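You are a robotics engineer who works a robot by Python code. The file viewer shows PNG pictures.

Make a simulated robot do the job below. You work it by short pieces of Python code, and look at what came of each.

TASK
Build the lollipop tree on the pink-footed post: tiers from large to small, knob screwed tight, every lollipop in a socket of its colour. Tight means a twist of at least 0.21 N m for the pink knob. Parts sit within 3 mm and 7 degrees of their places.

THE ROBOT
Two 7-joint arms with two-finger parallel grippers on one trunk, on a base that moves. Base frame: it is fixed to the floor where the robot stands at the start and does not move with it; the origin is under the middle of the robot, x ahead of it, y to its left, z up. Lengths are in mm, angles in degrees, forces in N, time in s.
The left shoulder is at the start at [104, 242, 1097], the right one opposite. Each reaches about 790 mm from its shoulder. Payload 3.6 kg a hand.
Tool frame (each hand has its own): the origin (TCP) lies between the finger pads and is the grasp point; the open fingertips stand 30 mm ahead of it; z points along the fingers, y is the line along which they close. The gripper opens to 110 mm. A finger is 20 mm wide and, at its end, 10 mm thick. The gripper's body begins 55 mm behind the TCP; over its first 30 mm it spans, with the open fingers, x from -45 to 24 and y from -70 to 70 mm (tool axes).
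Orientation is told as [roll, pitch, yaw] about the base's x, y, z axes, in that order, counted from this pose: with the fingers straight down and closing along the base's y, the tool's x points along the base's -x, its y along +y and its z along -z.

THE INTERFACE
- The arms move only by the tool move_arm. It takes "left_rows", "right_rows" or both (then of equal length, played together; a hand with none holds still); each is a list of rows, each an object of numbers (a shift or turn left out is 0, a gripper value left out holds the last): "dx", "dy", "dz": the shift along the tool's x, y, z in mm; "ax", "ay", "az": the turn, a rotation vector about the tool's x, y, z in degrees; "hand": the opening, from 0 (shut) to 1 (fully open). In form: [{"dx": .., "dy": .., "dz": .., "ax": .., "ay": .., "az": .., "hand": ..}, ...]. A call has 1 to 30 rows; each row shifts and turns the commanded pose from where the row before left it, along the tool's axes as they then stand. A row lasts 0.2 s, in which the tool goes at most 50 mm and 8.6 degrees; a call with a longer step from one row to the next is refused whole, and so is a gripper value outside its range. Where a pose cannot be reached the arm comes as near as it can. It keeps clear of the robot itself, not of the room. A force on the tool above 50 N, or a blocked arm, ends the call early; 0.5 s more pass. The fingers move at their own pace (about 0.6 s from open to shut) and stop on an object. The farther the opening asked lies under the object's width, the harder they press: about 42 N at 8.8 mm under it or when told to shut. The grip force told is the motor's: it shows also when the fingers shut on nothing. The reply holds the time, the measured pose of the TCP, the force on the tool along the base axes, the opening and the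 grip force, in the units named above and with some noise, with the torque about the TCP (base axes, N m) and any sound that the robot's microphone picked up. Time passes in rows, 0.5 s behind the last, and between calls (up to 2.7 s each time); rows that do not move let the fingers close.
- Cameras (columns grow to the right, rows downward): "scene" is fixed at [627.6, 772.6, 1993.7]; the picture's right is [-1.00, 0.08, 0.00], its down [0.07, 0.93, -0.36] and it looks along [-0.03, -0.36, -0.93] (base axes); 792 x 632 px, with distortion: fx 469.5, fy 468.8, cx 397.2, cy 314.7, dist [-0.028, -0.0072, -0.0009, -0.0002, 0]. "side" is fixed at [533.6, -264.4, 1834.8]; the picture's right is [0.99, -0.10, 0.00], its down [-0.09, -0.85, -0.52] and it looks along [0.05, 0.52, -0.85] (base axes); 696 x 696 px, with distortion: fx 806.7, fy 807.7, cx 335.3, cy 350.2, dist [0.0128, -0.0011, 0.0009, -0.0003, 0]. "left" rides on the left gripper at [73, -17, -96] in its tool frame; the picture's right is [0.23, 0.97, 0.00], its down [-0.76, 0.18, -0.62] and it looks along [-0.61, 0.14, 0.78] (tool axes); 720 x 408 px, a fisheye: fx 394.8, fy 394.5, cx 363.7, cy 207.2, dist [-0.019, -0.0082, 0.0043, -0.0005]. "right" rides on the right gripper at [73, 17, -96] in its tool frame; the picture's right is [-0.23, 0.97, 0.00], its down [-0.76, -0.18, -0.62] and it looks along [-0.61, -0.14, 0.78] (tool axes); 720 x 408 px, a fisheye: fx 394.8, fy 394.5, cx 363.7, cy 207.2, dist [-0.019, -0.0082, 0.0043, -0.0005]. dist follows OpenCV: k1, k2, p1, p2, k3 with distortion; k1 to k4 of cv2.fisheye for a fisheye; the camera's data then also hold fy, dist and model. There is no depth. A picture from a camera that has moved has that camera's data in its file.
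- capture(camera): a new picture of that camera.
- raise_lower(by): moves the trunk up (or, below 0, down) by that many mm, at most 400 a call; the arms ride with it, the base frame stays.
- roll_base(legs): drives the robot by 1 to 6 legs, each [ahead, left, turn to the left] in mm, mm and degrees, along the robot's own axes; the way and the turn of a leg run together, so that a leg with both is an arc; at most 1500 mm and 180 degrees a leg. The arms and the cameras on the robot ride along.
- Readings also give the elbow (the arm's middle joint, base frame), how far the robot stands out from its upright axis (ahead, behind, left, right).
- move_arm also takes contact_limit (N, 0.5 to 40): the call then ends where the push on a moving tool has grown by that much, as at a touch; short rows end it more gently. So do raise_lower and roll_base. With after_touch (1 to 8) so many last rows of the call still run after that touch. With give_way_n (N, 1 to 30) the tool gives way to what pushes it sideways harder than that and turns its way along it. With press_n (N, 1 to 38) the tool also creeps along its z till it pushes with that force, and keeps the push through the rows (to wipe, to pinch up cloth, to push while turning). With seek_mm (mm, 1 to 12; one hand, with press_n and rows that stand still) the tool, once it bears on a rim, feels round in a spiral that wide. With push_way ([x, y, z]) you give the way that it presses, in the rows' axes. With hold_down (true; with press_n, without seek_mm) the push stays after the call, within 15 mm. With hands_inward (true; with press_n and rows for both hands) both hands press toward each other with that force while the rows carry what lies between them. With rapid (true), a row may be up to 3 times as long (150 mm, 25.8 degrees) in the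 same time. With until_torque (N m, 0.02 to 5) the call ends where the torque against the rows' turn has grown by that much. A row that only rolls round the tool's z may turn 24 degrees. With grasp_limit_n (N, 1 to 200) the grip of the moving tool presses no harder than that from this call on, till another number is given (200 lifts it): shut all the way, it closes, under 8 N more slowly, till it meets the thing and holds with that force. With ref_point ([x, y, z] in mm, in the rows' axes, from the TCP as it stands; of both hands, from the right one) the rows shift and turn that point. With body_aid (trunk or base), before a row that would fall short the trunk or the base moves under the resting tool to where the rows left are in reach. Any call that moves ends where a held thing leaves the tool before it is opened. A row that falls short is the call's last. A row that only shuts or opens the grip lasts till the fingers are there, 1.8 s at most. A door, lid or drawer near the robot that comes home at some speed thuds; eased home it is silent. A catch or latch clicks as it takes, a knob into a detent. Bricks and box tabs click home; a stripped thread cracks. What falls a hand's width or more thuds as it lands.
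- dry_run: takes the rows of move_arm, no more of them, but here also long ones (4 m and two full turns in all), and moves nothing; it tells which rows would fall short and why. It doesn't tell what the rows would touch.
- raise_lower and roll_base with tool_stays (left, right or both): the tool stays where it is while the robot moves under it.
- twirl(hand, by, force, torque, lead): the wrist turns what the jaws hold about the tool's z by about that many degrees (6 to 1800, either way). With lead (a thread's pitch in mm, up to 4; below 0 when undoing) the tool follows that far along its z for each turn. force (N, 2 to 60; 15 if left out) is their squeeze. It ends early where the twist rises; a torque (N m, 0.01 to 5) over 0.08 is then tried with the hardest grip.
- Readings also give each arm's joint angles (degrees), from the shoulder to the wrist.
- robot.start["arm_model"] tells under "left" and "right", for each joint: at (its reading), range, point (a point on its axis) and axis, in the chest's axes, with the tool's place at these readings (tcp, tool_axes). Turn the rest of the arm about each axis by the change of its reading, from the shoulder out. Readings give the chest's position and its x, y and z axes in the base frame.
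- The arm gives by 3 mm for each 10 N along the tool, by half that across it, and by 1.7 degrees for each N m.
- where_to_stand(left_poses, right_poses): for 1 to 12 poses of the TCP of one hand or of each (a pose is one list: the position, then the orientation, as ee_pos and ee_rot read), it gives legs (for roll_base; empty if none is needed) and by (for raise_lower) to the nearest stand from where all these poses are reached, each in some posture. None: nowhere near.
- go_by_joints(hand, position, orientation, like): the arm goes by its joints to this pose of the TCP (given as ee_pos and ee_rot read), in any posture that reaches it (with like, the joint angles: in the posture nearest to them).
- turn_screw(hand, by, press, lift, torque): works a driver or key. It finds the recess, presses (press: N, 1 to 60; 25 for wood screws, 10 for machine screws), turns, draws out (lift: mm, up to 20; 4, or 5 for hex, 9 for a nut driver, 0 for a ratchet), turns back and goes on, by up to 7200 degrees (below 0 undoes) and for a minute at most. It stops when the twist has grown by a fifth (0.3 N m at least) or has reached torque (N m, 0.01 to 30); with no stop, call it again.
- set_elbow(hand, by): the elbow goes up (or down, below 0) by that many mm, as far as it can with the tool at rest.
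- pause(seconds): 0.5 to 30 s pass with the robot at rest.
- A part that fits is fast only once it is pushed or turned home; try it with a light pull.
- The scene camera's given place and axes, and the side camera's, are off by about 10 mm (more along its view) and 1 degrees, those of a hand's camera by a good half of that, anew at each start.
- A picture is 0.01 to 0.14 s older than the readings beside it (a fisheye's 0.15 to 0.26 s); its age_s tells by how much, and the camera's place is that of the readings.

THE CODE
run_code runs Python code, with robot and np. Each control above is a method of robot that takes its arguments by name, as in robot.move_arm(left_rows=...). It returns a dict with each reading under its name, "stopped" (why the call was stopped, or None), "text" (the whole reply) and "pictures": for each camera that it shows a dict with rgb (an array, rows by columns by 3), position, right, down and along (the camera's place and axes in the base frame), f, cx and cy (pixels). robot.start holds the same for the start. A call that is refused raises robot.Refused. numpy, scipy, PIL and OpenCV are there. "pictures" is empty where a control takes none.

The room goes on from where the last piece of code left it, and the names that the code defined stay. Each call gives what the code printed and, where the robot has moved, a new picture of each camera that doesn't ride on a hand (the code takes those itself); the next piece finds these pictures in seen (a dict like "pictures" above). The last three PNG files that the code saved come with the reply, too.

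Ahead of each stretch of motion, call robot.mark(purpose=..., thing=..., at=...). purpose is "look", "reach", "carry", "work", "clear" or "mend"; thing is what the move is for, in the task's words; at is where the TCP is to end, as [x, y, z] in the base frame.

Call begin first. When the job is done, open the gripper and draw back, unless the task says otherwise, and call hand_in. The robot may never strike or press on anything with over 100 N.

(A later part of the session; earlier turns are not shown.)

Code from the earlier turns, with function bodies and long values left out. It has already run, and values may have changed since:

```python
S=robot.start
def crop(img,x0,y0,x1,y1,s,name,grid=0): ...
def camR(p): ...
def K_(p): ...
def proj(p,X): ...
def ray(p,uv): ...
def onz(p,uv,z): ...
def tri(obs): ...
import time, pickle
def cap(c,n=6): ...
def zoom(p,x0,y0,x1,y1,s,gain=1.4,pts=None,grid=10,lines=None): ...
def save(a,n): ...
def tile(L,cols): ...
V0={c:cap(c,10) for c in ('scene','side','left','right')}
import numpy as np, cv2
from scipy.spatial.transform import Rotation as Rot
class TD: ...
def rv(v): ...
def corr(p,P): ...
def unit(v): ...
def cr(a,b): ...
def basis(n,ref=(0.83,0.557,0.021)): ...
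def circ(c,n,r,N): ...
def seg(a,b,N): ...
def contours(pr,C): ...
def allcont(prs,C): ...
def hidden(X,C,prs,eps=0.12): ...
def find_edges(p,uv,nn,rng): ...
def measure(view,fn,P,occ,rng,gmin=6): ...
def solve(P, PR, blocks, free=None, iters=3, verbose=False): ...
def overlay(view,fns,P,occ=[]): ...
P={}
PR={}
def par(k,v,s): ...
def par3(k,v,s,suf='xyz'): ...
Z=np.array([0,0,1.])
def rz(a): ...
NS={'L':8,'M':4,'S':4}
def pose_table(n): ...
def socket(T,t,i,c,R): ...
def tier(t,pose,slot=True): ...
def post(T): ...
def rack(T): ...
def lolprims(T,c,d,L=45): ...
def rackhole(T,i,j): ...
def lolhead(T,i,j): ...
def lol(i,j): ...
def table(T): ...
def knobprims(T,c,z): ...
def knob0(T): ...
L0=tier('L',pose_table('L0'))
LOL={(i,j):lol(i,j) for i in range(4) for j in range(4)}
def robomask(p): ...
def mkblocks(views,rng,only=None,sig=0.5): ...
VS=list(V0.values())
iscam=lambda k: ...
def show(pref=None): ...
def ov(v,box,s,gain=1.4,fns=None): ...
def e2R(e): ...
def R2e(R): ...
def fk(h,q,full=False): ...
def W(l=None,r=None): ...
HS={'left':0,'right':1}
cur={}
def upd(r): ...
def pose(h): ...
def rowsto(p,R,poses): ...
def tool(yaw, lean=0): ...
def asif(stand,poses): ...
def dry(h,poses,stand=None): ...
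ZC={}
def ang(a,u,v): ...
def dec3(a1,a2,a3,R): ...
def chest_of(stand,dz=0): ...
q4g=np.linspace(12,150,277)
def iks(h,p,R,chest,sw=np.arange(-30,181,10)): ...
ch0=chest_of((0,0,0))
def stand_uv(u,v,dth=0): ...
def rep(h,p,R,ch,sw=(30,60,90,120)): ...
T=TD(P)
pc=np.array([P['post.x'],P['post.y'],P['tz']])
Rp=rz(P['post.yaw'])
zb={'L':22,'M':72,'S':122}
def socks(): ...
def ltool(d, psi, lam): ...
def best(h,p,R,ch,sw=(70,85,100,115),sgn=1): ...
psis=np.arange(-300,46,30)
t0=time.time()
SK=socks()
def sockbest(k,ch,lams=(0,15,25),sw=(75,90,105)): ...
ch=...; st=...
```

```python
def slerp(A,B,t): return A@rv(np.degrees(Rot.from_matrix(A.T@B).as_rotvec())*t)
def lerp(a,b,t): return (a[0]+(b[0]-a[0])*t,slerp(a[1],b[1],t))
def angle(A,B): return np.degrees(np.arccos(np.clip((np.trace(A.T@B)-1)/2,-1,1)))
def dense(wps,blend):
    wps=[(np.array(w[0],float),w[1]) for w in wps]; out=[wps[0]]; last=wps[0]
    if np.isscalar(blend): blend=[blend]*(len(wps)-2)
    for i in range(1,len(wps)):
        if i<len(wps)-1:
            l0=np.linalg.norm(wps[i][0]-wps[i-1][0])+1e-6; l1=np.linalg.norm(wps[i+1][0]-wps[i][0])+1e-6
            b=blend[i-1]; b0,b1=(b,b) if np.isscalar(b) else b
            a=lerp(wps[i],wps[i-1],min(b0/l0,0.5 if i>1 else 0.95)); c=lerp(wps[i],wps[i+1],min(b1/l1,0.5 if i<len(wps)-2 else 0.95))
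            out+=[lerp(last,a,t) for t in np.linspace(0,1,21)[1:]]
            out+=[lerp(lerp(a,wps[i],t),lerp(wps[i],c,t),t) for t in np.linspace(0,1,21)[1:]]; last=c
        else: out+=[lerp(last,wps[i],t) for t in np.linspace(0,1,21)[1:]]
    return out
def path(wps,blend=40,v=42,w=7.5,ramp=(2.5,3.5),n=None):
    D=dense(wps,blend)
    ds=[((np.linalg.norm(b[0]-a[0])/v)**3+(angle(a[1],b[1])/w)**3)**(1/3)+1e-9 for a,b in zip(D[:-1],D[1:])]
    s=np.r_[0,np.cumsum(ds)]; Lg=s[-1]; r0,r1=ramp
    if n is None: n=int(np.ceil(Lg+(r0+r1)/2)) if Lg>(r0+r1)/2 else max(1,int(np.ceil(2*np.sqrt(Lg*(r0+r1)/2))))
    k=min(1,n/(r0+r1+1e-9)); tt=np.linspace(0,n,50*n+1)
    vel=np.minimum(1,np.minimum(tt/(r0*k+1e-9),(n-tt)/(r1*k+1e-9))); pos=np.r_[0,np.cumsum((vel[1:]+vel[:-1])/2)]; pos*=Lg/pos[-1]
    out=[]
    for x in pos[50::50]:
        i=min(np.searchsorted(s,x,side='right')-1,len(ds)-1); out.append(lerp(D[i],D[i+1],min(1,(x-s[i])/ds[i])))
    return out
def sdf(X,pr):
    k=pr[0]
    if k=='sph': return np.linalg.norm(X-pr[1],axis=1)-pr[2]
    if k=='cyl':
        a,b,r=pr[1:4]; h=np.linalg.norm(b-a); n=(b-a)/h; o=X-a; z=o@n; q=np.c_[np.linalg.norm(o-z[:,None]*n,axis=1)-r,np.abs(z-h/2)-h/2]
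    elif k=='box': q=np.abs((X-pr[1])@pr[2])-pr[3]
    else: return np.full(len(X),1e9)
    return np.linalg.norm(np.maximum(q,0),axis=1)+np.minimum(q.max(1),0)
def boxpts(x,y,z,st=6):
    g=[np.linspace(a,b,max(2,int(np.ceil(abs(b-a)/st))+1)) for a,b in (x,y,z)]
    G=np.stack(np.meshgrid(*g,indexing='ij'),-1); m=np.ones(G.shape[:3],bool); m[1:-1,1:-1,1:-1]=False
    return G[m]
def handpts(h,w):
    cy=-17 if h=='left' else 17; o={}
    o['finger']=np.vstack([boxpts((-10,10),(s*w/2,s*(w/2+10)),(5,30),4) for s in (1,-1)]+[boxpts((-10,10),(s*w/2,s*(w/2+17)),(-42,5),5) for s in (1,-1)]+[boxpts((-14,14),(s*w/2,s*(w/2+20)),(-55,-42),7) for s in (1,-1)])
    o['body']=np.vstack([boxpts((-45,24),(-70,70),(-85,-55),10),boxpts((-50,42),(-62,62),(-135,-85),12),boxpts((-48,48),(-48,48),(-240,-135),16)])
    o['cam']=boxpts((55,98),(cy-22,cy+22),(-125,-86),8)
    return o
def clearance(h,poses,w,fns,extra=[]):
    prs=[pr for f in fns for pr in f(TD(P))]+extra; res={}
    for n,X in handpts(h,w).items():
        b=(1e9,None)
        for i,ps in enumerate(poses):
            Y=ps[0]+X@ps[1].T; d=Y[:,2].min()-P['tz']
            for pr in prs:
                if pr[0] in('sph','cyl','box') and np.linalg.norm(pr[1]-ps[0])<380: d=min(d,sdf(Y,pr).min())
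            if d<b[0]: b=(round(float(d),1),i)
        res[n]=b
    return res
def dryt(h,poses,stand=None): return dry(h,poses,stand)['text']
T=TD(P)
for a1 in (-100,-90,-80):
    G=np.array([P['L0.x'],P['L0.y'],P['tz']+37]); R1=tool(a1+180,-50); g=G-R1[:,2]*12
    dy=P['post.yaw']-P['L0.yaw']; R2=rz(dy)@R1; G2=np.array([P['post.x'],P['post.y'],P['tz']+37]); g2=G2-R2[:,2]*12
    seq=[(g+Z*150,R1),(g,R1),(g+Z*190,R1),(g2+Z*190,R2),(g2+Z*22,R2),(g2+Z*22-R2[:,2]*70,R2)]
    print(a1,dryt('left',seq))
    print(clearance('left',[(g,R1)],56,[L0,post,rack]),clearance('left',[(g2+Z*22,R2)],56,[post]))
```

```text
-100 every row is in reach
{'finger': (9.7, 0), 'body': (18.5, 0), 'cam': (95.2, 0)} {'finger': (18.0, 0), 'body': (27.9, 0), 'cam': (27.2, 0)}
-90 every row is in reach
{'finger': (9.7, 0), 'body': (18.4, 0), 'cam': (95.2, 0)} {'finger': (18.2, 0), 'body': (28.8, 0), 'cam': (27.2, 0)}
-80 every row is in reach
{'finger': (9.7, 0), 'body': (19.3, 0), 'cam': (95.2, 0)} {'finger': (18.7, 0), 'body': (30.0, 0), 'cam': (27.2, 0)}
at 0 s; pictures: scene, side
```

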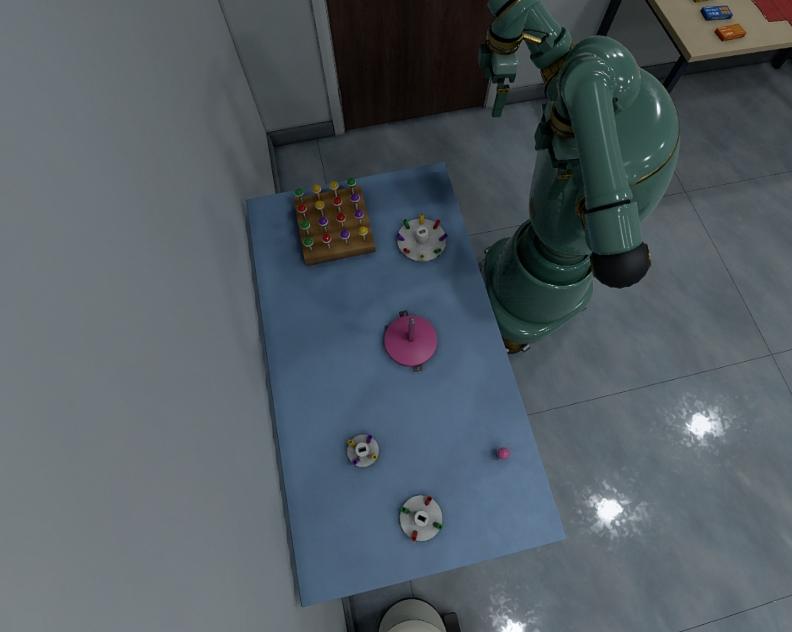

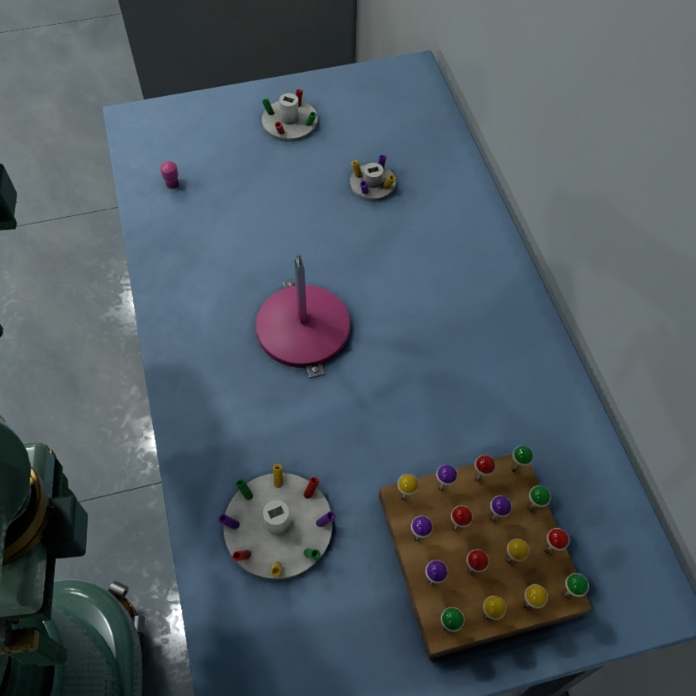

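```python
LOG=[]
cmd={h:pose(h) for h in HS}; hand_now={'left':1.,'right':1.}
def summ(r,hs):
    s=f"t={r['t']} stopped={r['stopped']}"
    for h in hs: s+=f" | {h} p={r[h+'_ee_pos']} r={r[h+'_ee_rot']} F={r[h+'_wrist_force']} M={r[h+'_moment']} w={r[h+'_gripper_width']} gf={r[h+'_grasp_force']} q={np.round(r[h+'_joint angles']).astype(int).tolist()}"
    ex={k:v for k,v in r.items() if k not in S and k!='pictures'}
    return s+(f' | {ex}' if ex else '')
def withhand(h,poses,w,span=(0,1)):
    if w is None: return poses
    h0=hand_now[h]; n=len(poses); o=[]
    for i,ps in enumerate(poses):
        f=np.clip(((i+1)/n-span[0])/(span[1]-span[0]),0,1); o.append((ps[0],ps[1],h0+(w/110-h0)*f))
    return o
def mv(h,poses,start=None,quiet=False,**kw):
    p,R=start if start is not None else cmd[h]
    r=robot.move_arm(**{h+'_rows':rowsto(p,R,poses)},**kw); upd(r); LOG.append((h,poses,kw,r['text']))
    cmd[h]=(np.array(poses[-1][0],float),poses[-1][1])
    for ps in poses:
        if len(ps)>2 and ps[2] is not None: hand_now[h]=ps[2]
    pm,Rm=pose(h)
    if not quiet: print(summ(r,[h]),'| err',(pm-cmd[h][0]).round(1),np.degrees(Rot.from_matrix(Rm@cmd[h][1].T).as_rotvec()).round(2))
    return r
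a1=-90
T=TD(P); G=np.array([P['L0.x'],P['L0.y'],P['tz']+37]); R1=tool(a1+180,-50); g=G-R1[:,2]*12
ps=path([cmd['left'],(g+Z*130+[-15,10,0],R1),(g+Z*70,R1)],blend=45)
print(len(ps),dryt('left',ps),clearance('left',ps,80,[L0,post,rack]))
robot.mark(purpose='reach',thing='large tier',at=g.round().tolist())
r=mv('left',withhand('left',ps,60)); print(r['text']); print(list(r['pictures']))
V1={c:cap(c,6) for c in ('left','right','side','scene')}
save(zoom(V1['left'],0,0,720,408,2,pts=overlay(V1['left'],[L0,post,rack],P),grid=50),'a.png')
print(V1['left']['position'],camR(V1['left']))
```

```text
19 every row is in reach {'finger': (45.3, 18), 'body': (83.7, 18), 'cam': (163.9, 18)}
t=4.8 stopped=None | left p=[503.9, 99.2, 944.2] r=[0.1, 50.1, 89.7] F=[-0.1, -0.4, -0.5] M=[0.01, -0.02, 0.01] w=60.2 gf=0.1 q=[82, 50, -68, 108, -89, 69, -61] | {"left joints allow a turn about the tool's z of": [110.0, -230.0]} | err [-0.2 -0.4  1.8] [-0.1   0.06 -0.38]
t: 4.8
left_ee_pos: [503.9, 99.2, 944.2]
left_ee_rot: [0.1, 50.1, 89.7]
left_wrist_force: [-0.1, -0.4, -0.5]
left_moment: [0.01, -0.02, 0.01]
left_gripper_width: 60.2
left_grasp_force: 0.1
left_joint angles: [82.5, 49.5, -68.5, 107.7, -89.0, 69.0, -61.1]
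left_elbow: [313.8, 459.4, 1026.4]
right_ee_pos: [343.7, -60.8, 1220.5]
right_ee_rot: [0.0, 0.1, 0.0]
right_wrist_force: [0.5, -1.2, -0.3]
right_moment: [0.02, -0.02, -0.01]
right_gripper_width: 109.9
right_grasp_force: 0.1
right_joint angles: [148.4, 22.0, -80.1, 99.1, -92.6, 134.3, -142.0]
right_elbow: [311.5, -333.7, 1313.2]
left joints allow a turn about the tool's z of: [110.0, -230.0]
trunk travel left (down, up): [-215.0, 548.0]
robot x, y, heading: [-1.7, 2.3, 0.1]
stands out: [560.0, 287.0, 535.0, 394.0]
chest position: [85.7, 0.7, 1100.1]
chest axes: [[0.972, 0.0, -0.235], [0.0, 1.0, -0.0001], [0.235, 0.0001, 0.972]]
[]
[ 521.3  125.8 1060.5] [[-0.97437202 -0.14112115  0.17516847]
 [-0.17328438  0.96743695 -0.18449461]
 [-0.14342836 -0.21012035 -0.96709759]]
at 5 s; pictures: scene, side, a.png
```

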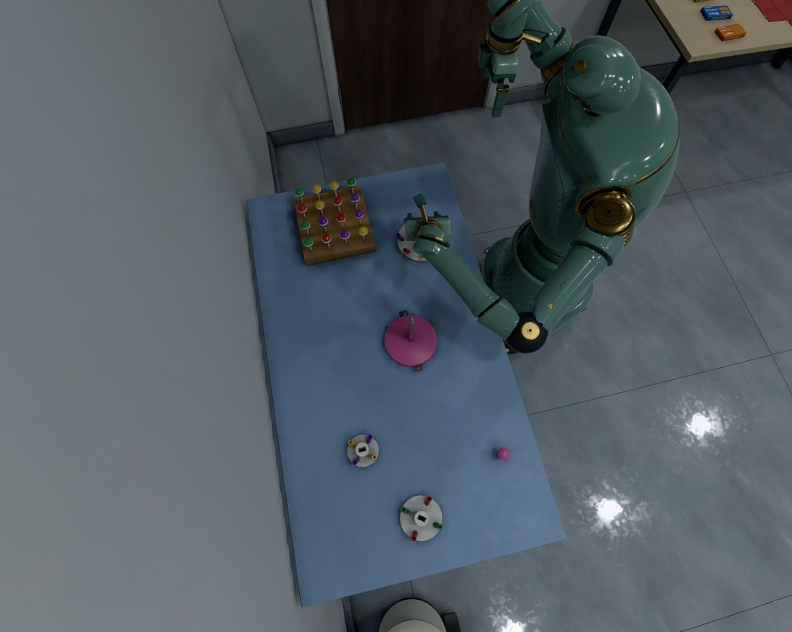

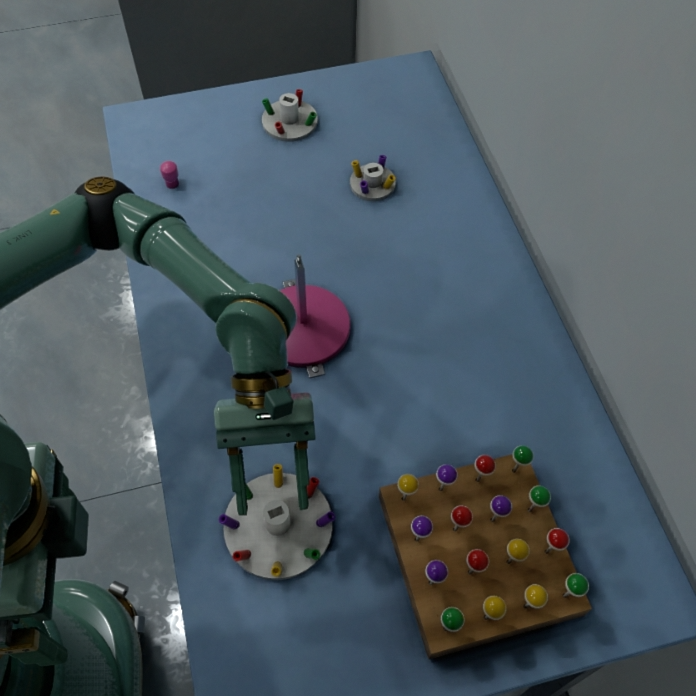

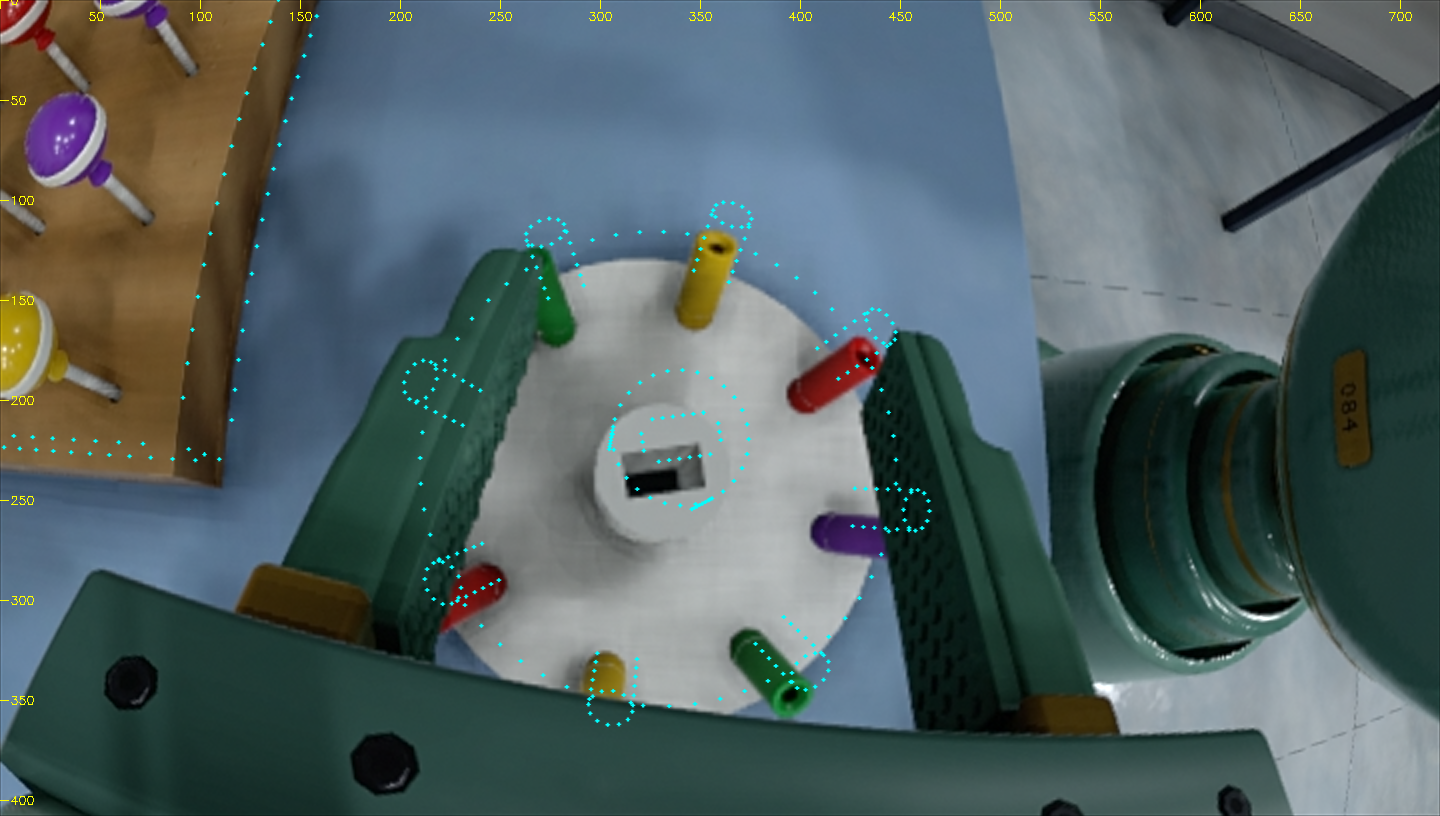

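```python
def toolpose(p):
    return p['tcp'],p['Rt']
def tag(p,vid=None,objs=None):
    c=p['cam']
    if c in HS:
        p['tcp'],p['Rt']=pose(c); p['w']=cur[c+'_gripper_width']; p['mask']=robomask(p)
        if vid:
            p['id']=vid; par3(vid,(0,0,0),0.35); par3(vid,(0,0,0),0.06,'abc')
    if objs is not None: p['objs']=objs
    return p
tag(V1['left'],'v1',[L0,rack,table]+[LOL[k] for k in [(0,3),(0,2),(0,1),(1,1),(1,2)]]); tag(V1['right'])
for c in HS:
    V0[c]['tcp']=np.array(S[c+'_ee_pos']);V0[c]['Rt']=e2R(S[c+'_ee_rot']);V0[c]['w']=110
    V0[c]['id']='v0'+c; par3('v0'+c,(0,0,0),0.35); par3('v0'+c,(0,0,0),0.06,'abc')
for v in (V0['left'],V1['left'],V0['right'],V1['right']):
    print(v['cam'],(v['Rt'].T@(v['position']-v['tcp'])).round(2),(camR(v)@v['Rt']).round(4).tolist())
print(V1['right']['position']-V0['right']['position'],np.abs(V1['right']['rgb']-V0['right']['rgb']).mean())
def ptblock(v,fn,uv,s=0.5): return (lambda T:proj(corr(v,T),fn(T))[0]-np.array(uv),s,None)
pl=pose_table('L0'); v=V1['left']
pb=[ptblock(v,lambda T:pl(T)[0]+Z*T['L.H'],(331.25,235.25)),ptblock(v,lambda T:socket(T,'L',5,*pl(T))[0],(357.75,122.75)),ptblock(v,lambda T:socket(T,'L',4,*pl(T))[0],(432.75,177.25)),ptblock(v,lambda T:socket(T,'L',2,*pl(T))[0],(394.75,347.25)),
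 ptblock(v,lambda T:np.array([T['rack.x'],T['rack.y'],T['tz']])+rz(T['rack.yaw'])@[-T['rack.a'],T['rack.b'],0],(110.25,242.75),1.5)]
sg,rs=solve(P,PR,mkblocks(VS,1.2)+pb,iters=6); print(rs[-5:])
VS.append(v)
for rng in (3,2,1.5):
    sg,rs=solve(P,PR,mkblocks(VS[:4],1.2)+mkblocks([v],rng),iters=4)
show()
def fingerlines(v,w):
    q=corr(v,P); L=[]
    for s in (1,-1):
        X=np.array([[10,s*w/2,z] for z in np.linspace(-45,30,8)]+[[-10,s*w/2,z] for z in np.linspace(30,-45,8)])
        L.append(proj(q,v['tcp']+X@v['Rt'].T))
    return L
save(zoom(v,0,0,720,408,2,pts=overlay(v,v['objs'],P),grid=50,lines=fingerlines(v,v['w'])),'a.png')
save(zoom(V0['left'],0,0,720,408,2,grid=50,lines=fingerlines(V0['left'],110)),'b.png')
save(zoom(V1['right'],0,0,720,408,2,gain=1.8,grid=50,lines=fingerlines(V1['right'],110)),'c.png')
```

```text
left [ 73.4  -17.14 -96.34] [[0.2272, 0.9738, 0.0007], [-0.7607, 0.1779, -0.6242], [-0.608, 0.1413, 0.7813]]
left [ 72.1  -17.09 -95.11] [[0.2282, 0.9736, 0.0015], [-0.7615, 0.1794, -0.6228], [-0.6067, 0.141, 0.7824]]
right [ 72.17  17.6  -96.77] [[-0.2254, 0.9743, -0.0007], [-0.7618, -0.1767, -0.6232], [-0.6073, -0.1399, 0.7821]]
right [ 72.17  17.6  -96.77] [[-0.2254, 0.9743, -0.0005], [-0.7623, -0.1767, -0.6227], [-0.6068, -0.14, 0.7825]]
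[0.4 0.1 0.1] 5.462479
[array([ 0.11113131, -0.26963152]), array([ 0.21487393, -0.56293487]), array([-1.12710022,  0.32000472]), array([0.64409378, 0.50166124]), array([1.47293528, 0.10863559])]
scene.x=10.68(1.88), scene.y=1.30(1.32), scene.z=-16.33(2.80), scene.a=0.05(0.05), scene.b=-0.32(0.06), scene.c=0.14(0.10), side.x=3.08(1.66), side.y=0.83(1.97), side.z=4.47(1.84), side.a=-0.03(0.02), side.b=0.15(0.07), side.c=-0.03(0.09), left.x=5.34(1.32), left.y=-5.24(0.88), left.z=6.68(2.17), left.a=0.15(0.06), left.b=-0.15(0.06), left.c=-0.21(0.10), right.x=1.47(1.08), right.y=-0.92(1.05), right.z=-2.42(2.46), right.a=0.03(0.09), right.b=-0.70(0.10), right.c=0.10(0.10), tz=821.76(2.22), th=8.24(0.19), rh=15.99(0.05), sl=18.39(0.20), sw=10.18(0.16), zt=31.72(0.18), tilt=27.09(0.33), rs=5.67(0.03), rb=2.60(1.50), L.R=69.98(0.12), L.H=50.26(0.25), L.rt=68.08(0.11), L.ph=22.82(1.09), M.R=49.03(0.12), M.H=50.31(0.24), M.rt=46.25(0.15), M.ph=1.20(2.53), S.R=38.17(0.13), S.H=34.12(0.30), S.rt=35.66(0.16), S.ph=45.50(2.76), L0.x=502.74(1.14), L0.y=93.87(1.10), L0.yaw=17.48(1.09), M0.x=574.11(1.57), M0.y=829.72(1.45), M0.yaw=-29.29(2.53), S0.x=700.56(1.43), S0.y=667.95(1.40), S0.yaw=9.50(2.76), post.x=560.46(1.17), post.y=395.35(1.14), post.yaw=98.33(0.68), post.l=17.52(0.27), post.w=9.68(0.18), post.h=154.07(0.54), foot.R=69.31(0.12), foot.h=11.75(0.22), stud.r=3.36(0.22), stud.h=10.99(5.00), rack.x=751.93(1.33), rack.y=30.41(1.25), rack.yaw=8.70(0.11), rack.a=100.04(0.18), rack.b=104.66(0.17), rack.h=33.45(0.20), pitch=49.97(0.17), pitch2=54.96(0.18), lol.z=83.74(0.21), lol.R=11.51(0.04), band.R=13.26(0.03), band.h=0.00(0.08), stick.r=1.98(0.04), tb.x=242.60(1.66), tb.y=902.84(1.48), tb.yaw=8.52(0.10), tb.a=615.05(20.00), tb.b=1097.15(1.59), kn.x=367.38(1.39), kn.y=702.97(1.29), kn.r=13.05(0.12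), kn.h=40.32(0.36), kn.r0=10.28(0.23), kn.h0=15.00(6.00), v1.x=-0.02(0.35), v1.y=-0.05(0.35), v1.z=0.03(0.35), v1.a=-0.05(0.05), v1.b=-0.02(0.06), v1.c=-0.01(0.05), v0left.x=0.05(0.35), v0left.y=0.02(0.35), v0left.z=-0.04(0.35), v0left.a=-0.00(0.05), v0left.b=-0.05(0.05), v0left.c=0.02(0.05), v0right.x=-0.01(0.35), v0right.y=0.01(0.35), v0right.z=0.01(0.35), v0right.a=-0.01(0.06), v0right.b=0.00(0.06), v0right.c=-0.01(0.06)
at 5 s; pictures: a.png, b.png, c.png
```

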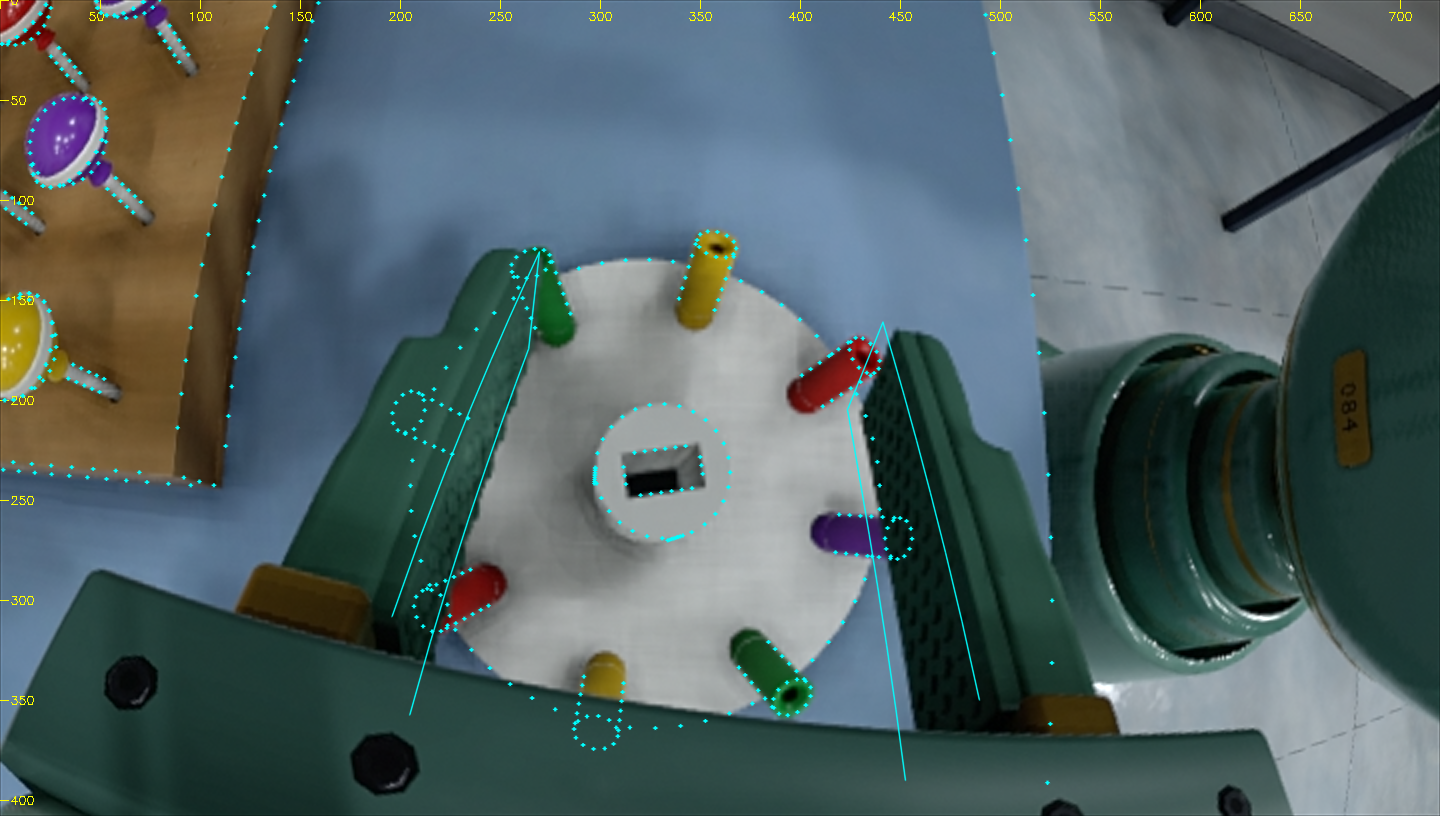

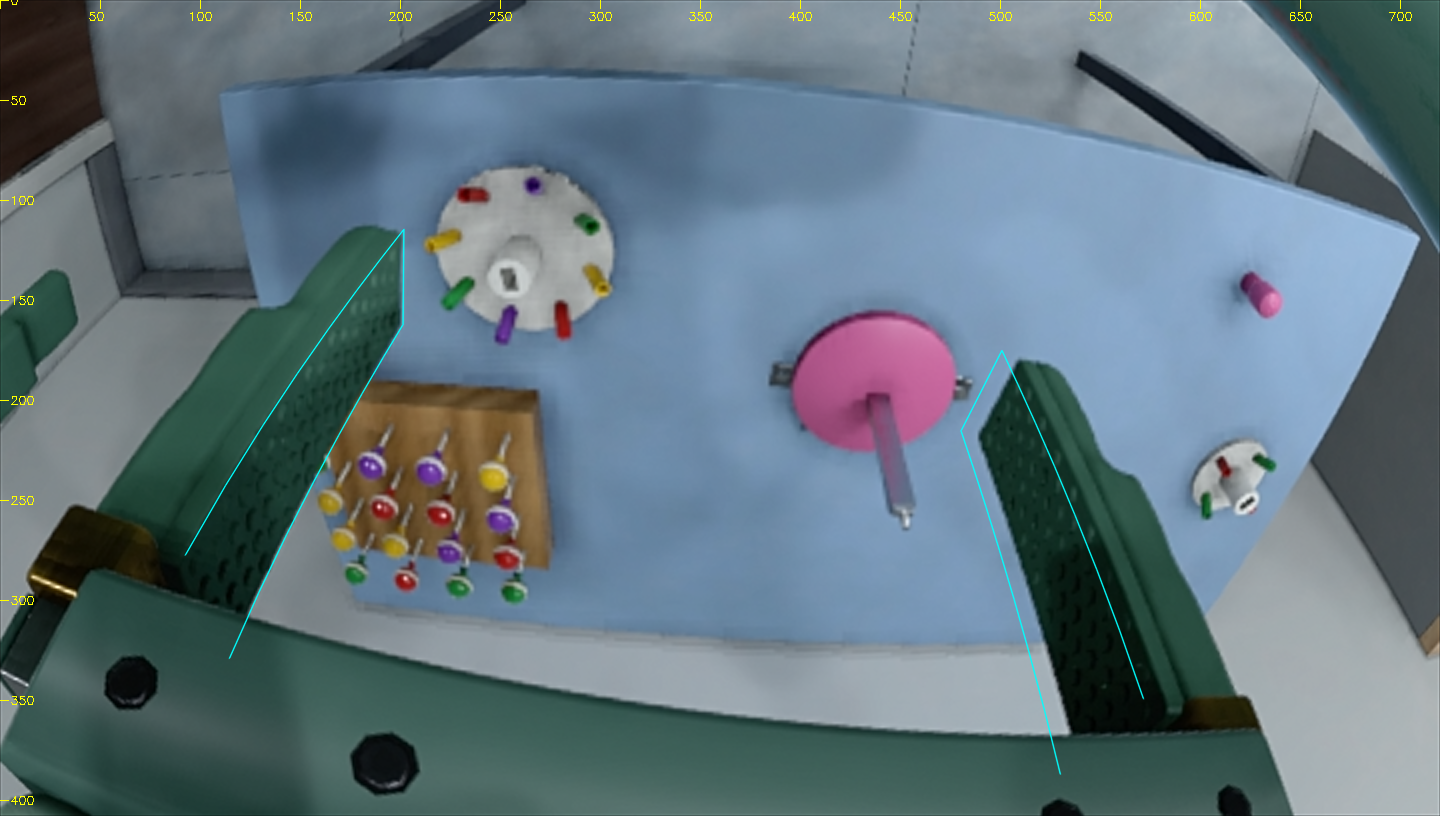

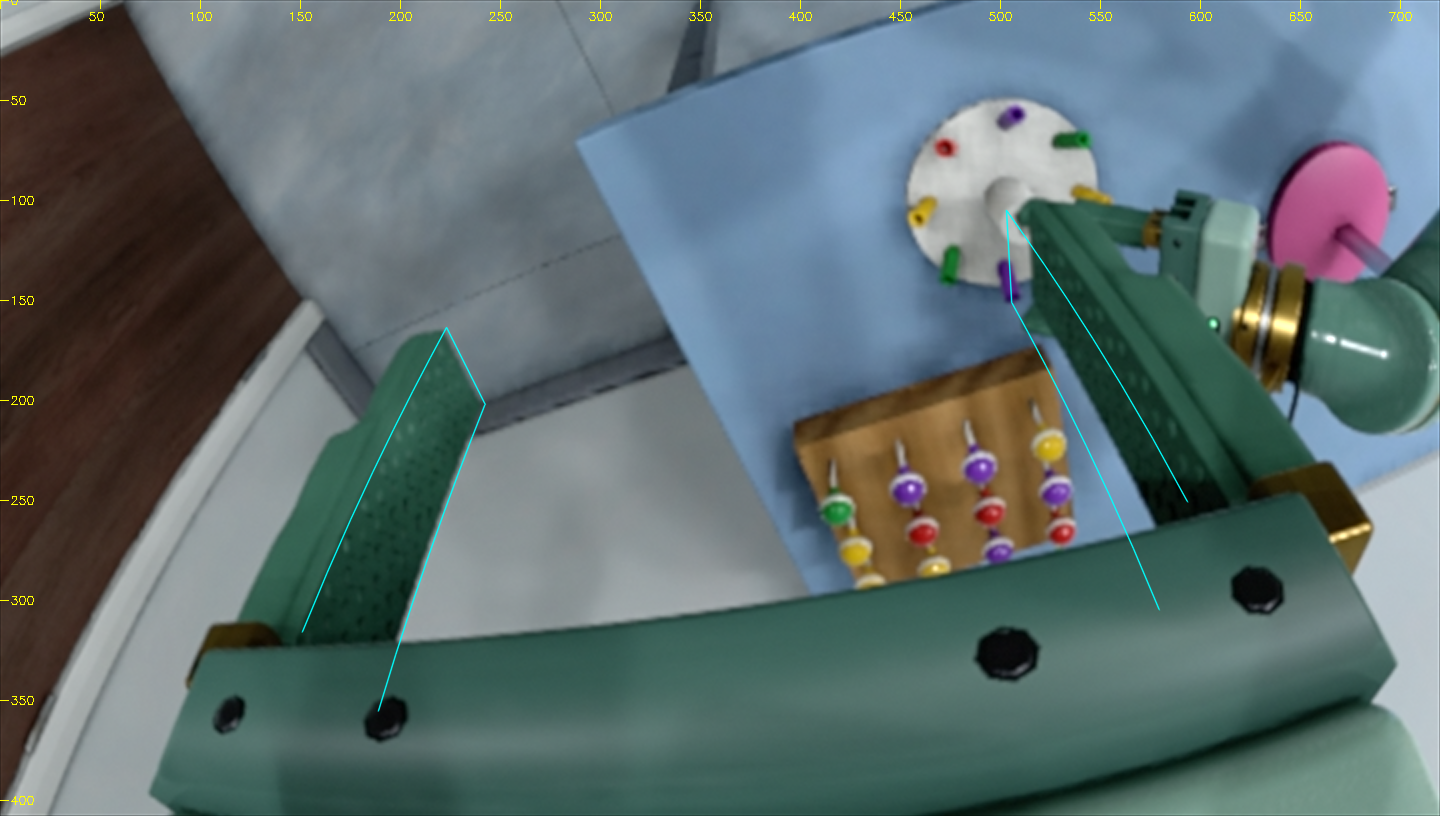

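```python
MOUNT={c:(V0[c]['Rt'].T@(V0[c]['position']-V0[c]['tcp']),camR(V0[c])@V0[c]['Rt']) for c in HS}
# the two mounts are mirror images: average their axes
Ml=MOUNT['left'][1]; Mr=MOUNT['right'][1]; Mm=np.diag([-1,1,1])@Mr@np.diag([1,-1,1]); Ma=slerp(Ml,Mm,0.5); print(angle(Ml,Mm),Ma.round(4))
def tool_from_cam(p):
    mp,mR=MOUNT[p['cam']]; Rt=camR(p).T@mR; return p['position']-Rt@mp,Rt
def tview(v):
    q={k:v[k] for k in ('rgb','f','fy','cx','cy','dist','model','cam')}; mp,mR=MOUNT[v['cam']]
    q['position']=mp; q['right'],q['down'],q['along']=mR; return q
def tcp_of(v,T):
    p,R=v['tcp'],v['Rt']; vid=v.get('id')
    if vid:
        D=rv(T.v(vid,'abc')); p=v['position']+D@(p-v['position'])+T.v(vid); R=D@R
    return p,R
def tag(p,vid=None,objs=None):
    c=p['cam']
    if c in HS:
        p['tcp'],p['Rt']=tool_from_cam(p); p['w']=cur[c+'_gripper_width']; p['mask']=robomask(p)
        if vid:
            p['id']=vid; par3(vid,(0,0,0),0.25); par3(vid,(0,0,0),0.05,'abc')
    if objs is not None: p['objs']=objs
    return p
for c in HS: V1[c]['tcp'],V1[c]['Rt']=tool_from_cam(V1[c])
print(V1['left']['tcp']-cmd['left'][0],np.degrees(Rot.from_matrix(V1['left']['Rt']@cmd['left'][1].T).as_rotvec()))
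par('f.hw',10,0.3);par('f.z',30,0.5);par('f.e',0,0.4)
par('sw.x',26,10);par('sw.z',-65,10);par('sw.a',28,10);par('sw.b',55,10)
def fingers(w):
    def fn(T):
        o=[]
        for s in (1,-1):
            y=s*(w/2+T['f.e']); hw=T['f.hw']
            o+=[('line',np.array([-hw,y,-22.]),np.array([-hw,y,T['f.z']-3]),dict(M=20)),('line',np.array([-hw+2,y,T['f.z']]),np.array([hw-3,y,T['f.z']]),dict(M=8))]
        return o
    return fn
hp=lambda X,Y:((X+.5)/2-.5,(Y+.5)/2-.5)
TV=[tview(V0['left']),tview(V1['left']),tview(V0['right'])]
for t,w in zip(TV,(110,60,110)): t['objs']=[fingers(w)]
corner=lambda s,w:(lambda T:np.array([-T['f.hw'],s*(w/2+T['f.e']),T['f.z']]))
screw=lambda s,k:(lambda T:np.array([T['sw.x'],s*T['sw.'+k],T['sw.z']]))
pb=[ptblock(TV[0],corner(-1,110),hp(400,326),1),ptblock(TV[0],corner(1,110),hp(979,437),1),ptblock(TV[1],corner(1,60),hp(862,408),1),ptblock(TV[2],corner(-1,110),hp(481,404),1),ptblock(TV[2],corner(1,110),hp(1033,299),1)]
SB=[ptblock(TV[0],screw(-1,'b'),hp(131,683),1),ptblock(TV[0],screw(-1,'a'),hp(384,763),1)]+[ptblock(TV[2],screw(s,k),hp(*uv),1) for s,k,uv in [(-1,'b',(229,714)),(-1,'a',(386,718)),(1,'a',(1007,653)),(1,'b',(1257,589))]]
sg,rs=solve(P,PR,mkblocks(VS,1.2)+pb+SB,iters=6); print(np.round(rs[-11:],1).tolist())
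for rng in (3,2,1.5):
    sg,rs=solve(P,PR,mkblocks(VS,1.3)+mkblocks(TV,rng,sig=0.8)+SB,iters=4)
print(np.round(rs[-6:],1).tolist(),[np.abs(r).mean().round(2) for r in rs[-9:-6]])
show(('left','right','f.','sw.','tz','L0','post','v','L.R','rack','pitch'))
save(zoom(V1['left'],0,0,720,408,2,pts=overlay(V1['left'],V1['left']['objs'],P),grid=50,lines=fingerlines(V1['left'],60)),'a.png')
vs=V1['side']; vs['tcp'],vs['Rt']=V1['left']['tcp'],V1['left']['Rt']
sp=proj(corr(vs,P),[vs['tcp']+vs['Rt']@screw(s,k)(TD(P)) for s in (1,-1) for k in 'ab'])
save(zoom(vs,200,360,340,530,7,gain=1.7,pts=sp,lines=fingerlines(vs,60)),'b.png')
save(zoom(V1['right'],0,0,720,408,2,gain=1.8,grid=50,lines=fingerlines(V1['right'],110)),'c.png')
```

```text
0.127518513262954 [[ 2.263e-01  9.741e-01  7.000e-04]
 [-7.613e-01  1.773e-01 -6.237e-01]
 [-6.077e-01  1.406e-01  7.817e-01]]
[-0.1664958  -0.71577773  0.00920902] [-0.18883987  0.06606769 -0.28809154]
[[1.0, -0.2], [0.2, -0.6], [-0.1, 2.2], [0.5, 0.0], [-0.6, -0.3], [-0.4, -0.3], [0.1, 0.1], [0.3, -0.2], [-0.1, -0.2], [0.1, -0.0], [-0.2, 0.5]]
[[-0.2, -0.3], [-0.4, -0.0], [0.0, -0.0], [0.0, 0.0], [-0.3, 0.0], [-0.2, 0.3]] [np.float64(0.2), np.float64(0.36), np.float64(0.13)]
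left.x=3.43(0.13), left.y=-6.04(0.30), left.z=10.40(0.48), left.a=0.19(0.05), left.b=-0.12(0.05), left.c=-0.26(0.05), right.x=-0.68(0.20), right.y=-0.91(0.33), right.z=3.05(0.48), right.a=0.11(0.07), right.b=-0.55(0.07), right.c=0.10(0.06), tz=818.15(0.62), L.R=69.96(0.10), L0.x=504.43(0.34), L0.y=92.42(0.31), L0.yaw=17.60(1.06), post.x=561.85(0.47), post.y=393.83(0.51), post.yaw=98.40(0.67), post.l=17.45(0.27), post.w=9.68(0.18), post.h=154.08(0.52), rack.x=753.64(0.57), rack.y=29.28(0.47), rack.yaw=8.74(0.07), rack.a=100.07(0.16), rack.b=104.60(0.14), rack.h=33.35(0.20), pitch=49.89(0.17), pitch2=54.89(0.17), v1.x=0.16(0.32), v1.y=-0.06(0.30), v1.z=0.01(0.32), v1.a=-0.05(0.05), v1.b=-0.06(0.05), v1.c=0.01(0.04), v0left.x=0.11(0.30), v0left.y=-0.14(0.30), v0left.z=-0.17(0.29), v0left.a=0.00(0.04), v0left.b=-0.04(0.05), v0left.c=0.01(0.04), v0right.x=-0.27(0.29), v0right.y=0.19(0.30), v0right.z=0.16(0.30), v0right.a=-0.04(0.05), v0right.b=0.00(0.06), v0right.c=0.01(0.05), f.hw=9.84(0.25), f.z=29.85(0.41), f.e=0.53(0.11), sw.x=22.49(0.50), sw.z=-63.76(0.51), sw.a=25.16(0.19), sw.b=45.88(0.36)
at 5 s; pictures: a.png, b.png, c.png
```

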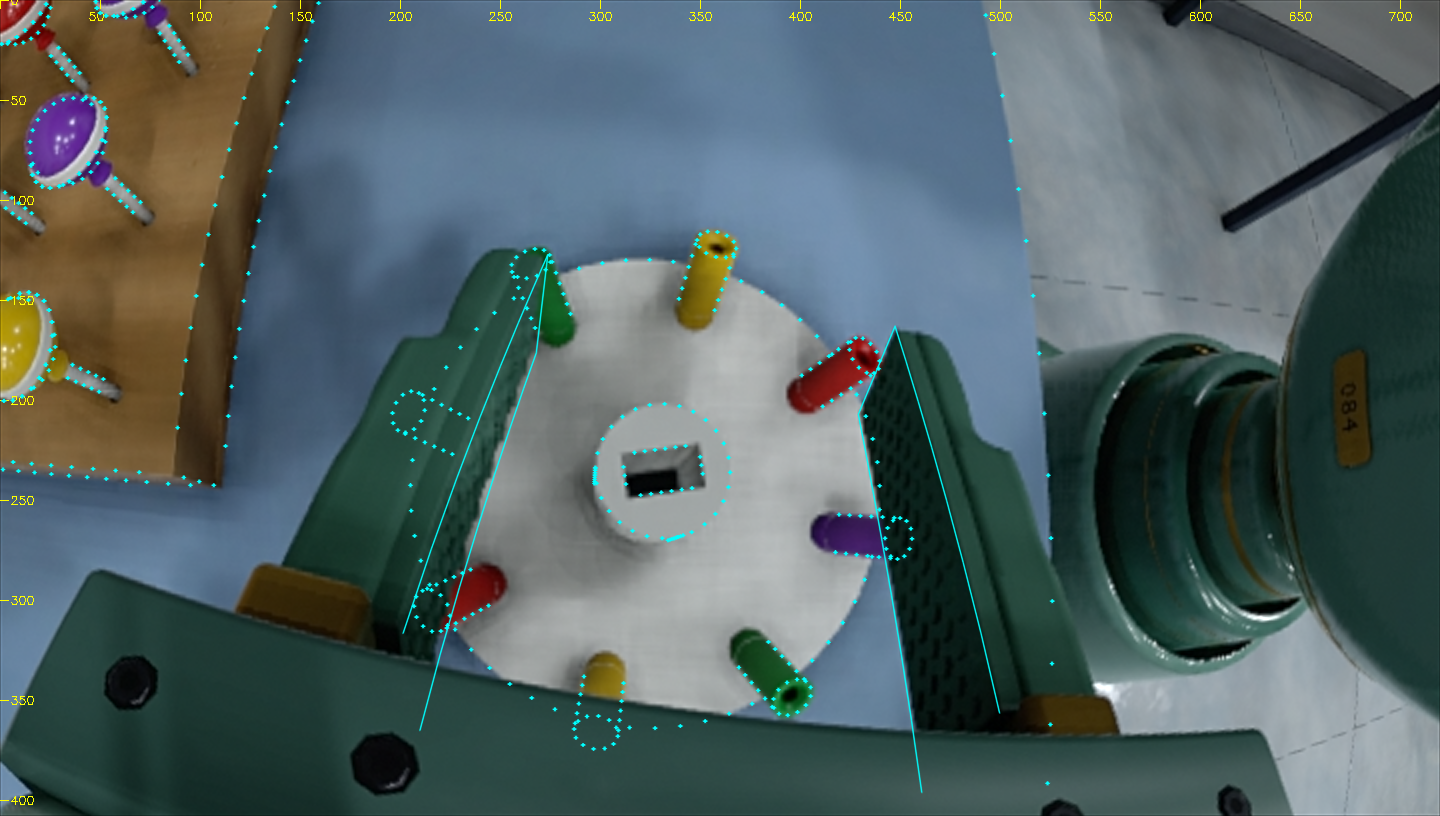

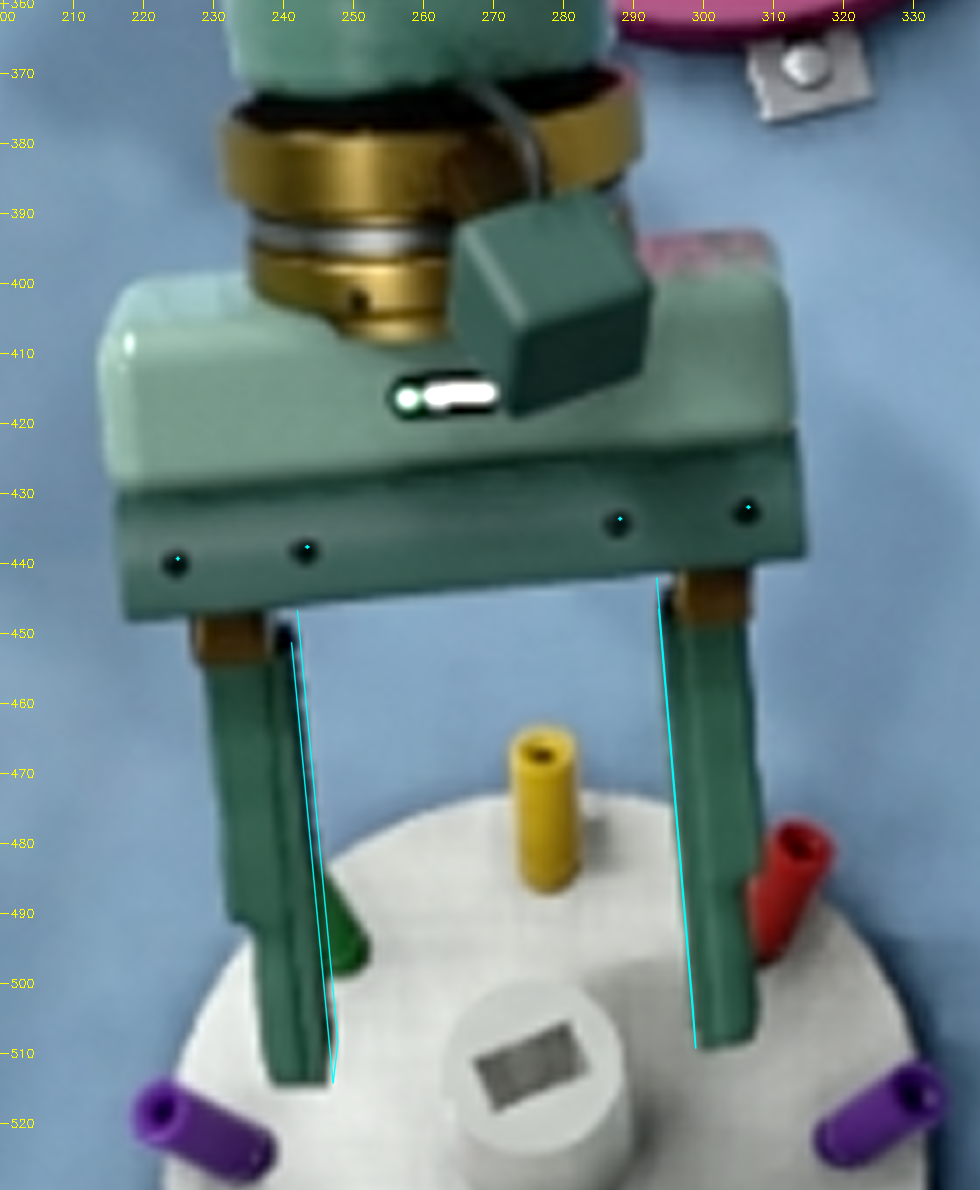

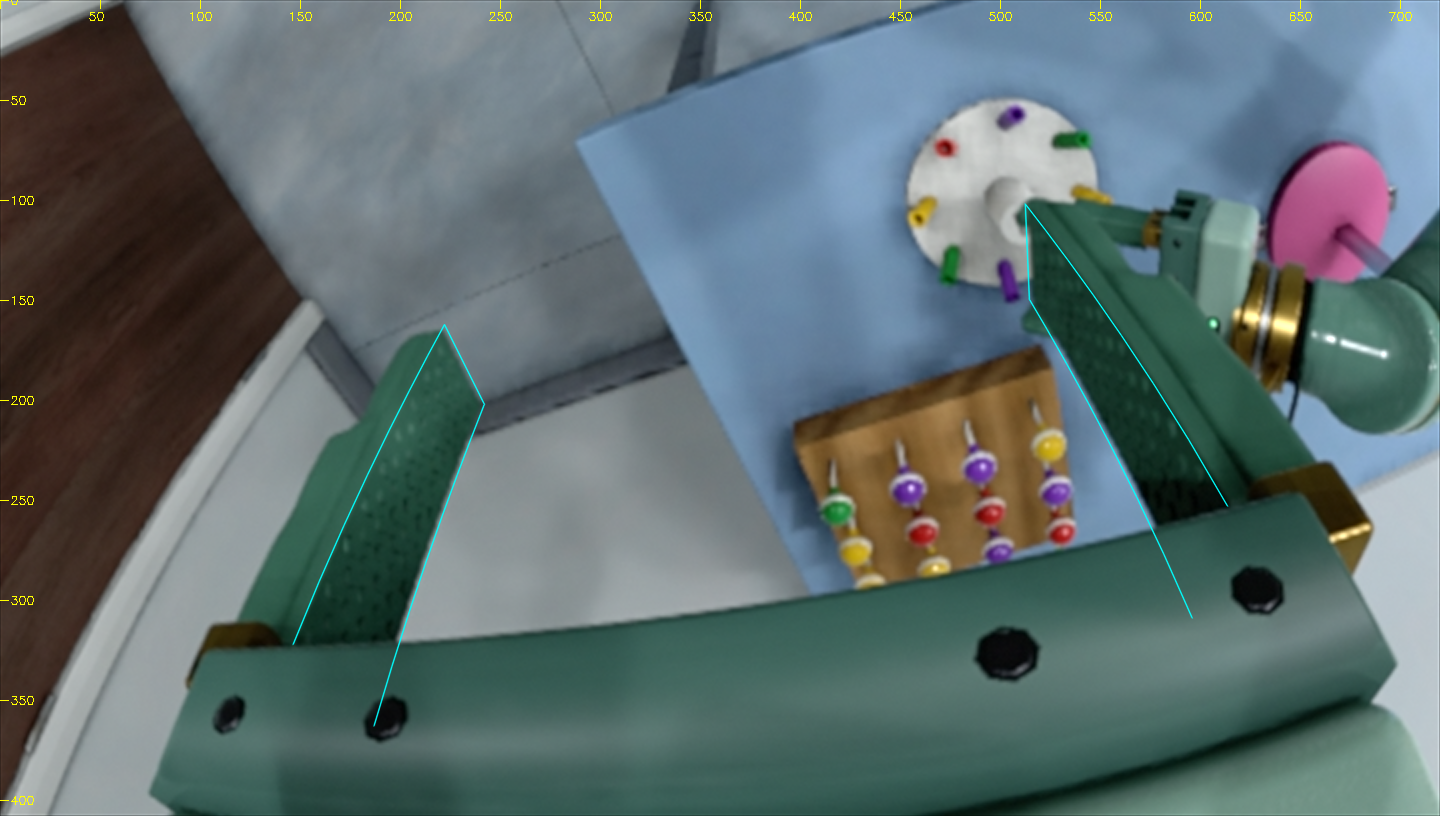

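```python
v1=V1['left']; sz=lambda X,Y,x0,y0,s:(x0+(X+.5)/s-.5,y0+(Y+.5)/s-.5)
def handpt(v,fn):
    def f(T):
        p,R=tcp_of(v,T); return p+R@fn(T)
    return f
SB+=[ptblock(V1['side'],handpt(v1,screw(s,k)),sz(*uv,200,360,7),0.4) for s,k,uv in [(1,'b',(177,564)),(1,'a',(305,551)),(-1,'a',(618,523)),(-1,'b',(747,511))]]
for t,ph in (('L',22.5),('M',0),('S',45)): P[t+'.ph']=ph; PR[t+'.ph']=(ph,0.05)
P['L0.yaw']=17.9;P['M0.yaw']=-28.1;P['S0.yaw']=10
P['band.h']=4;PR['band.h']=(4,0.3)
for rng in (1.5,1.3):
    sg,rs=solve(P,PR,mkblocks(VS,rng)+mkblocks(TV,rng,sig=0.8)+SB,iters=4)
print(np.round(rs[-4:],1).tolist()); show(('left','tz','L0','post','band','lol'))
def sync(h):
    p=robot.capture(camera=h)['pictures'][h]; p=dict(p); p['cam']=h
    U,_,Vt=np.linalg.svd(camR(p)); p['right'],p['down'],p['along']=U@Vt
    cmd[h]=tool_from_cam(p); return cmd[h]
sync('left')
G=np.array([P['L0.x'],P['L0.y'],P['tz']+37]); g=G-R1[:,2]*12
ps=path([cmd['left'],(g+Z*35,R1),(g,R1)],blend=20,v=22)
print(len(ps),clearance('left',ps,52,[L0,post,rack]))
ps=withhand('left',ps,48)+[(g,R1,0.)]
r=mv('left',ps)
V2={c:cap(c,5) for c in ('left',)}
tag(V2['left'],'v2',[L0]); print(V2['left']['tcp']-g)
save(zoom(V2['left'],0,0,720,408,2,pts=overlay(V2['left'],[L0,rack],P),grid=50,lines=fingerlines(V2['left'],V2['left']['w'])),'a.png')
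```

```text
[[0.1, -0.3], [0.3, -0.2], [0.3, -0.3], [0.2, -0.2]]
left.x=3.49(0.13), left.y=-6.20(0.30), left.z=10.42(0.48), left.a=0.14(0.05), left.b=-0.14(0.05), left.c=-0.26(0.05), tz=818.03(0.62), L0.x=504.57(0.34), L0.y=92.47(0.31), L0.yaw=17.86(0.08), post.x=562.13(0.46), post.y=393.95(0.51), post.yaw=98.39(0.67), post.l=17.50(0.27), post.w=9.68(0.18), post.h=154.16(0.52), lol.z=83.75(0.19), lol.R=11.41(0.04), band.R=13.50(0.03), band.h=0.50(0.08)
7 {'finger': (9.6, 6), 'body': (17.9, 6), 'cam': (94.9, 6)}
t=7.3 stopped=None | left p=[505.2, 102.0, 863.7] r=[-0.4, 49.7, 89.9] F=[0.4, 0.5, 1.0] M=[0.02, -0.02, -0.03] w=31.2 gf=42.0 q=[75, 49, -73, 104, -90, 61, -66] | {"left joints allow a turn about the tool's z of": [100.0, -240.0]} | err [0.6 0.3 1. ] [ 0.3  -0.26  0.21]
[-0.58597671  0.44345835  0.70187656]
at 7 s; pictures: scene, side, a.png
```

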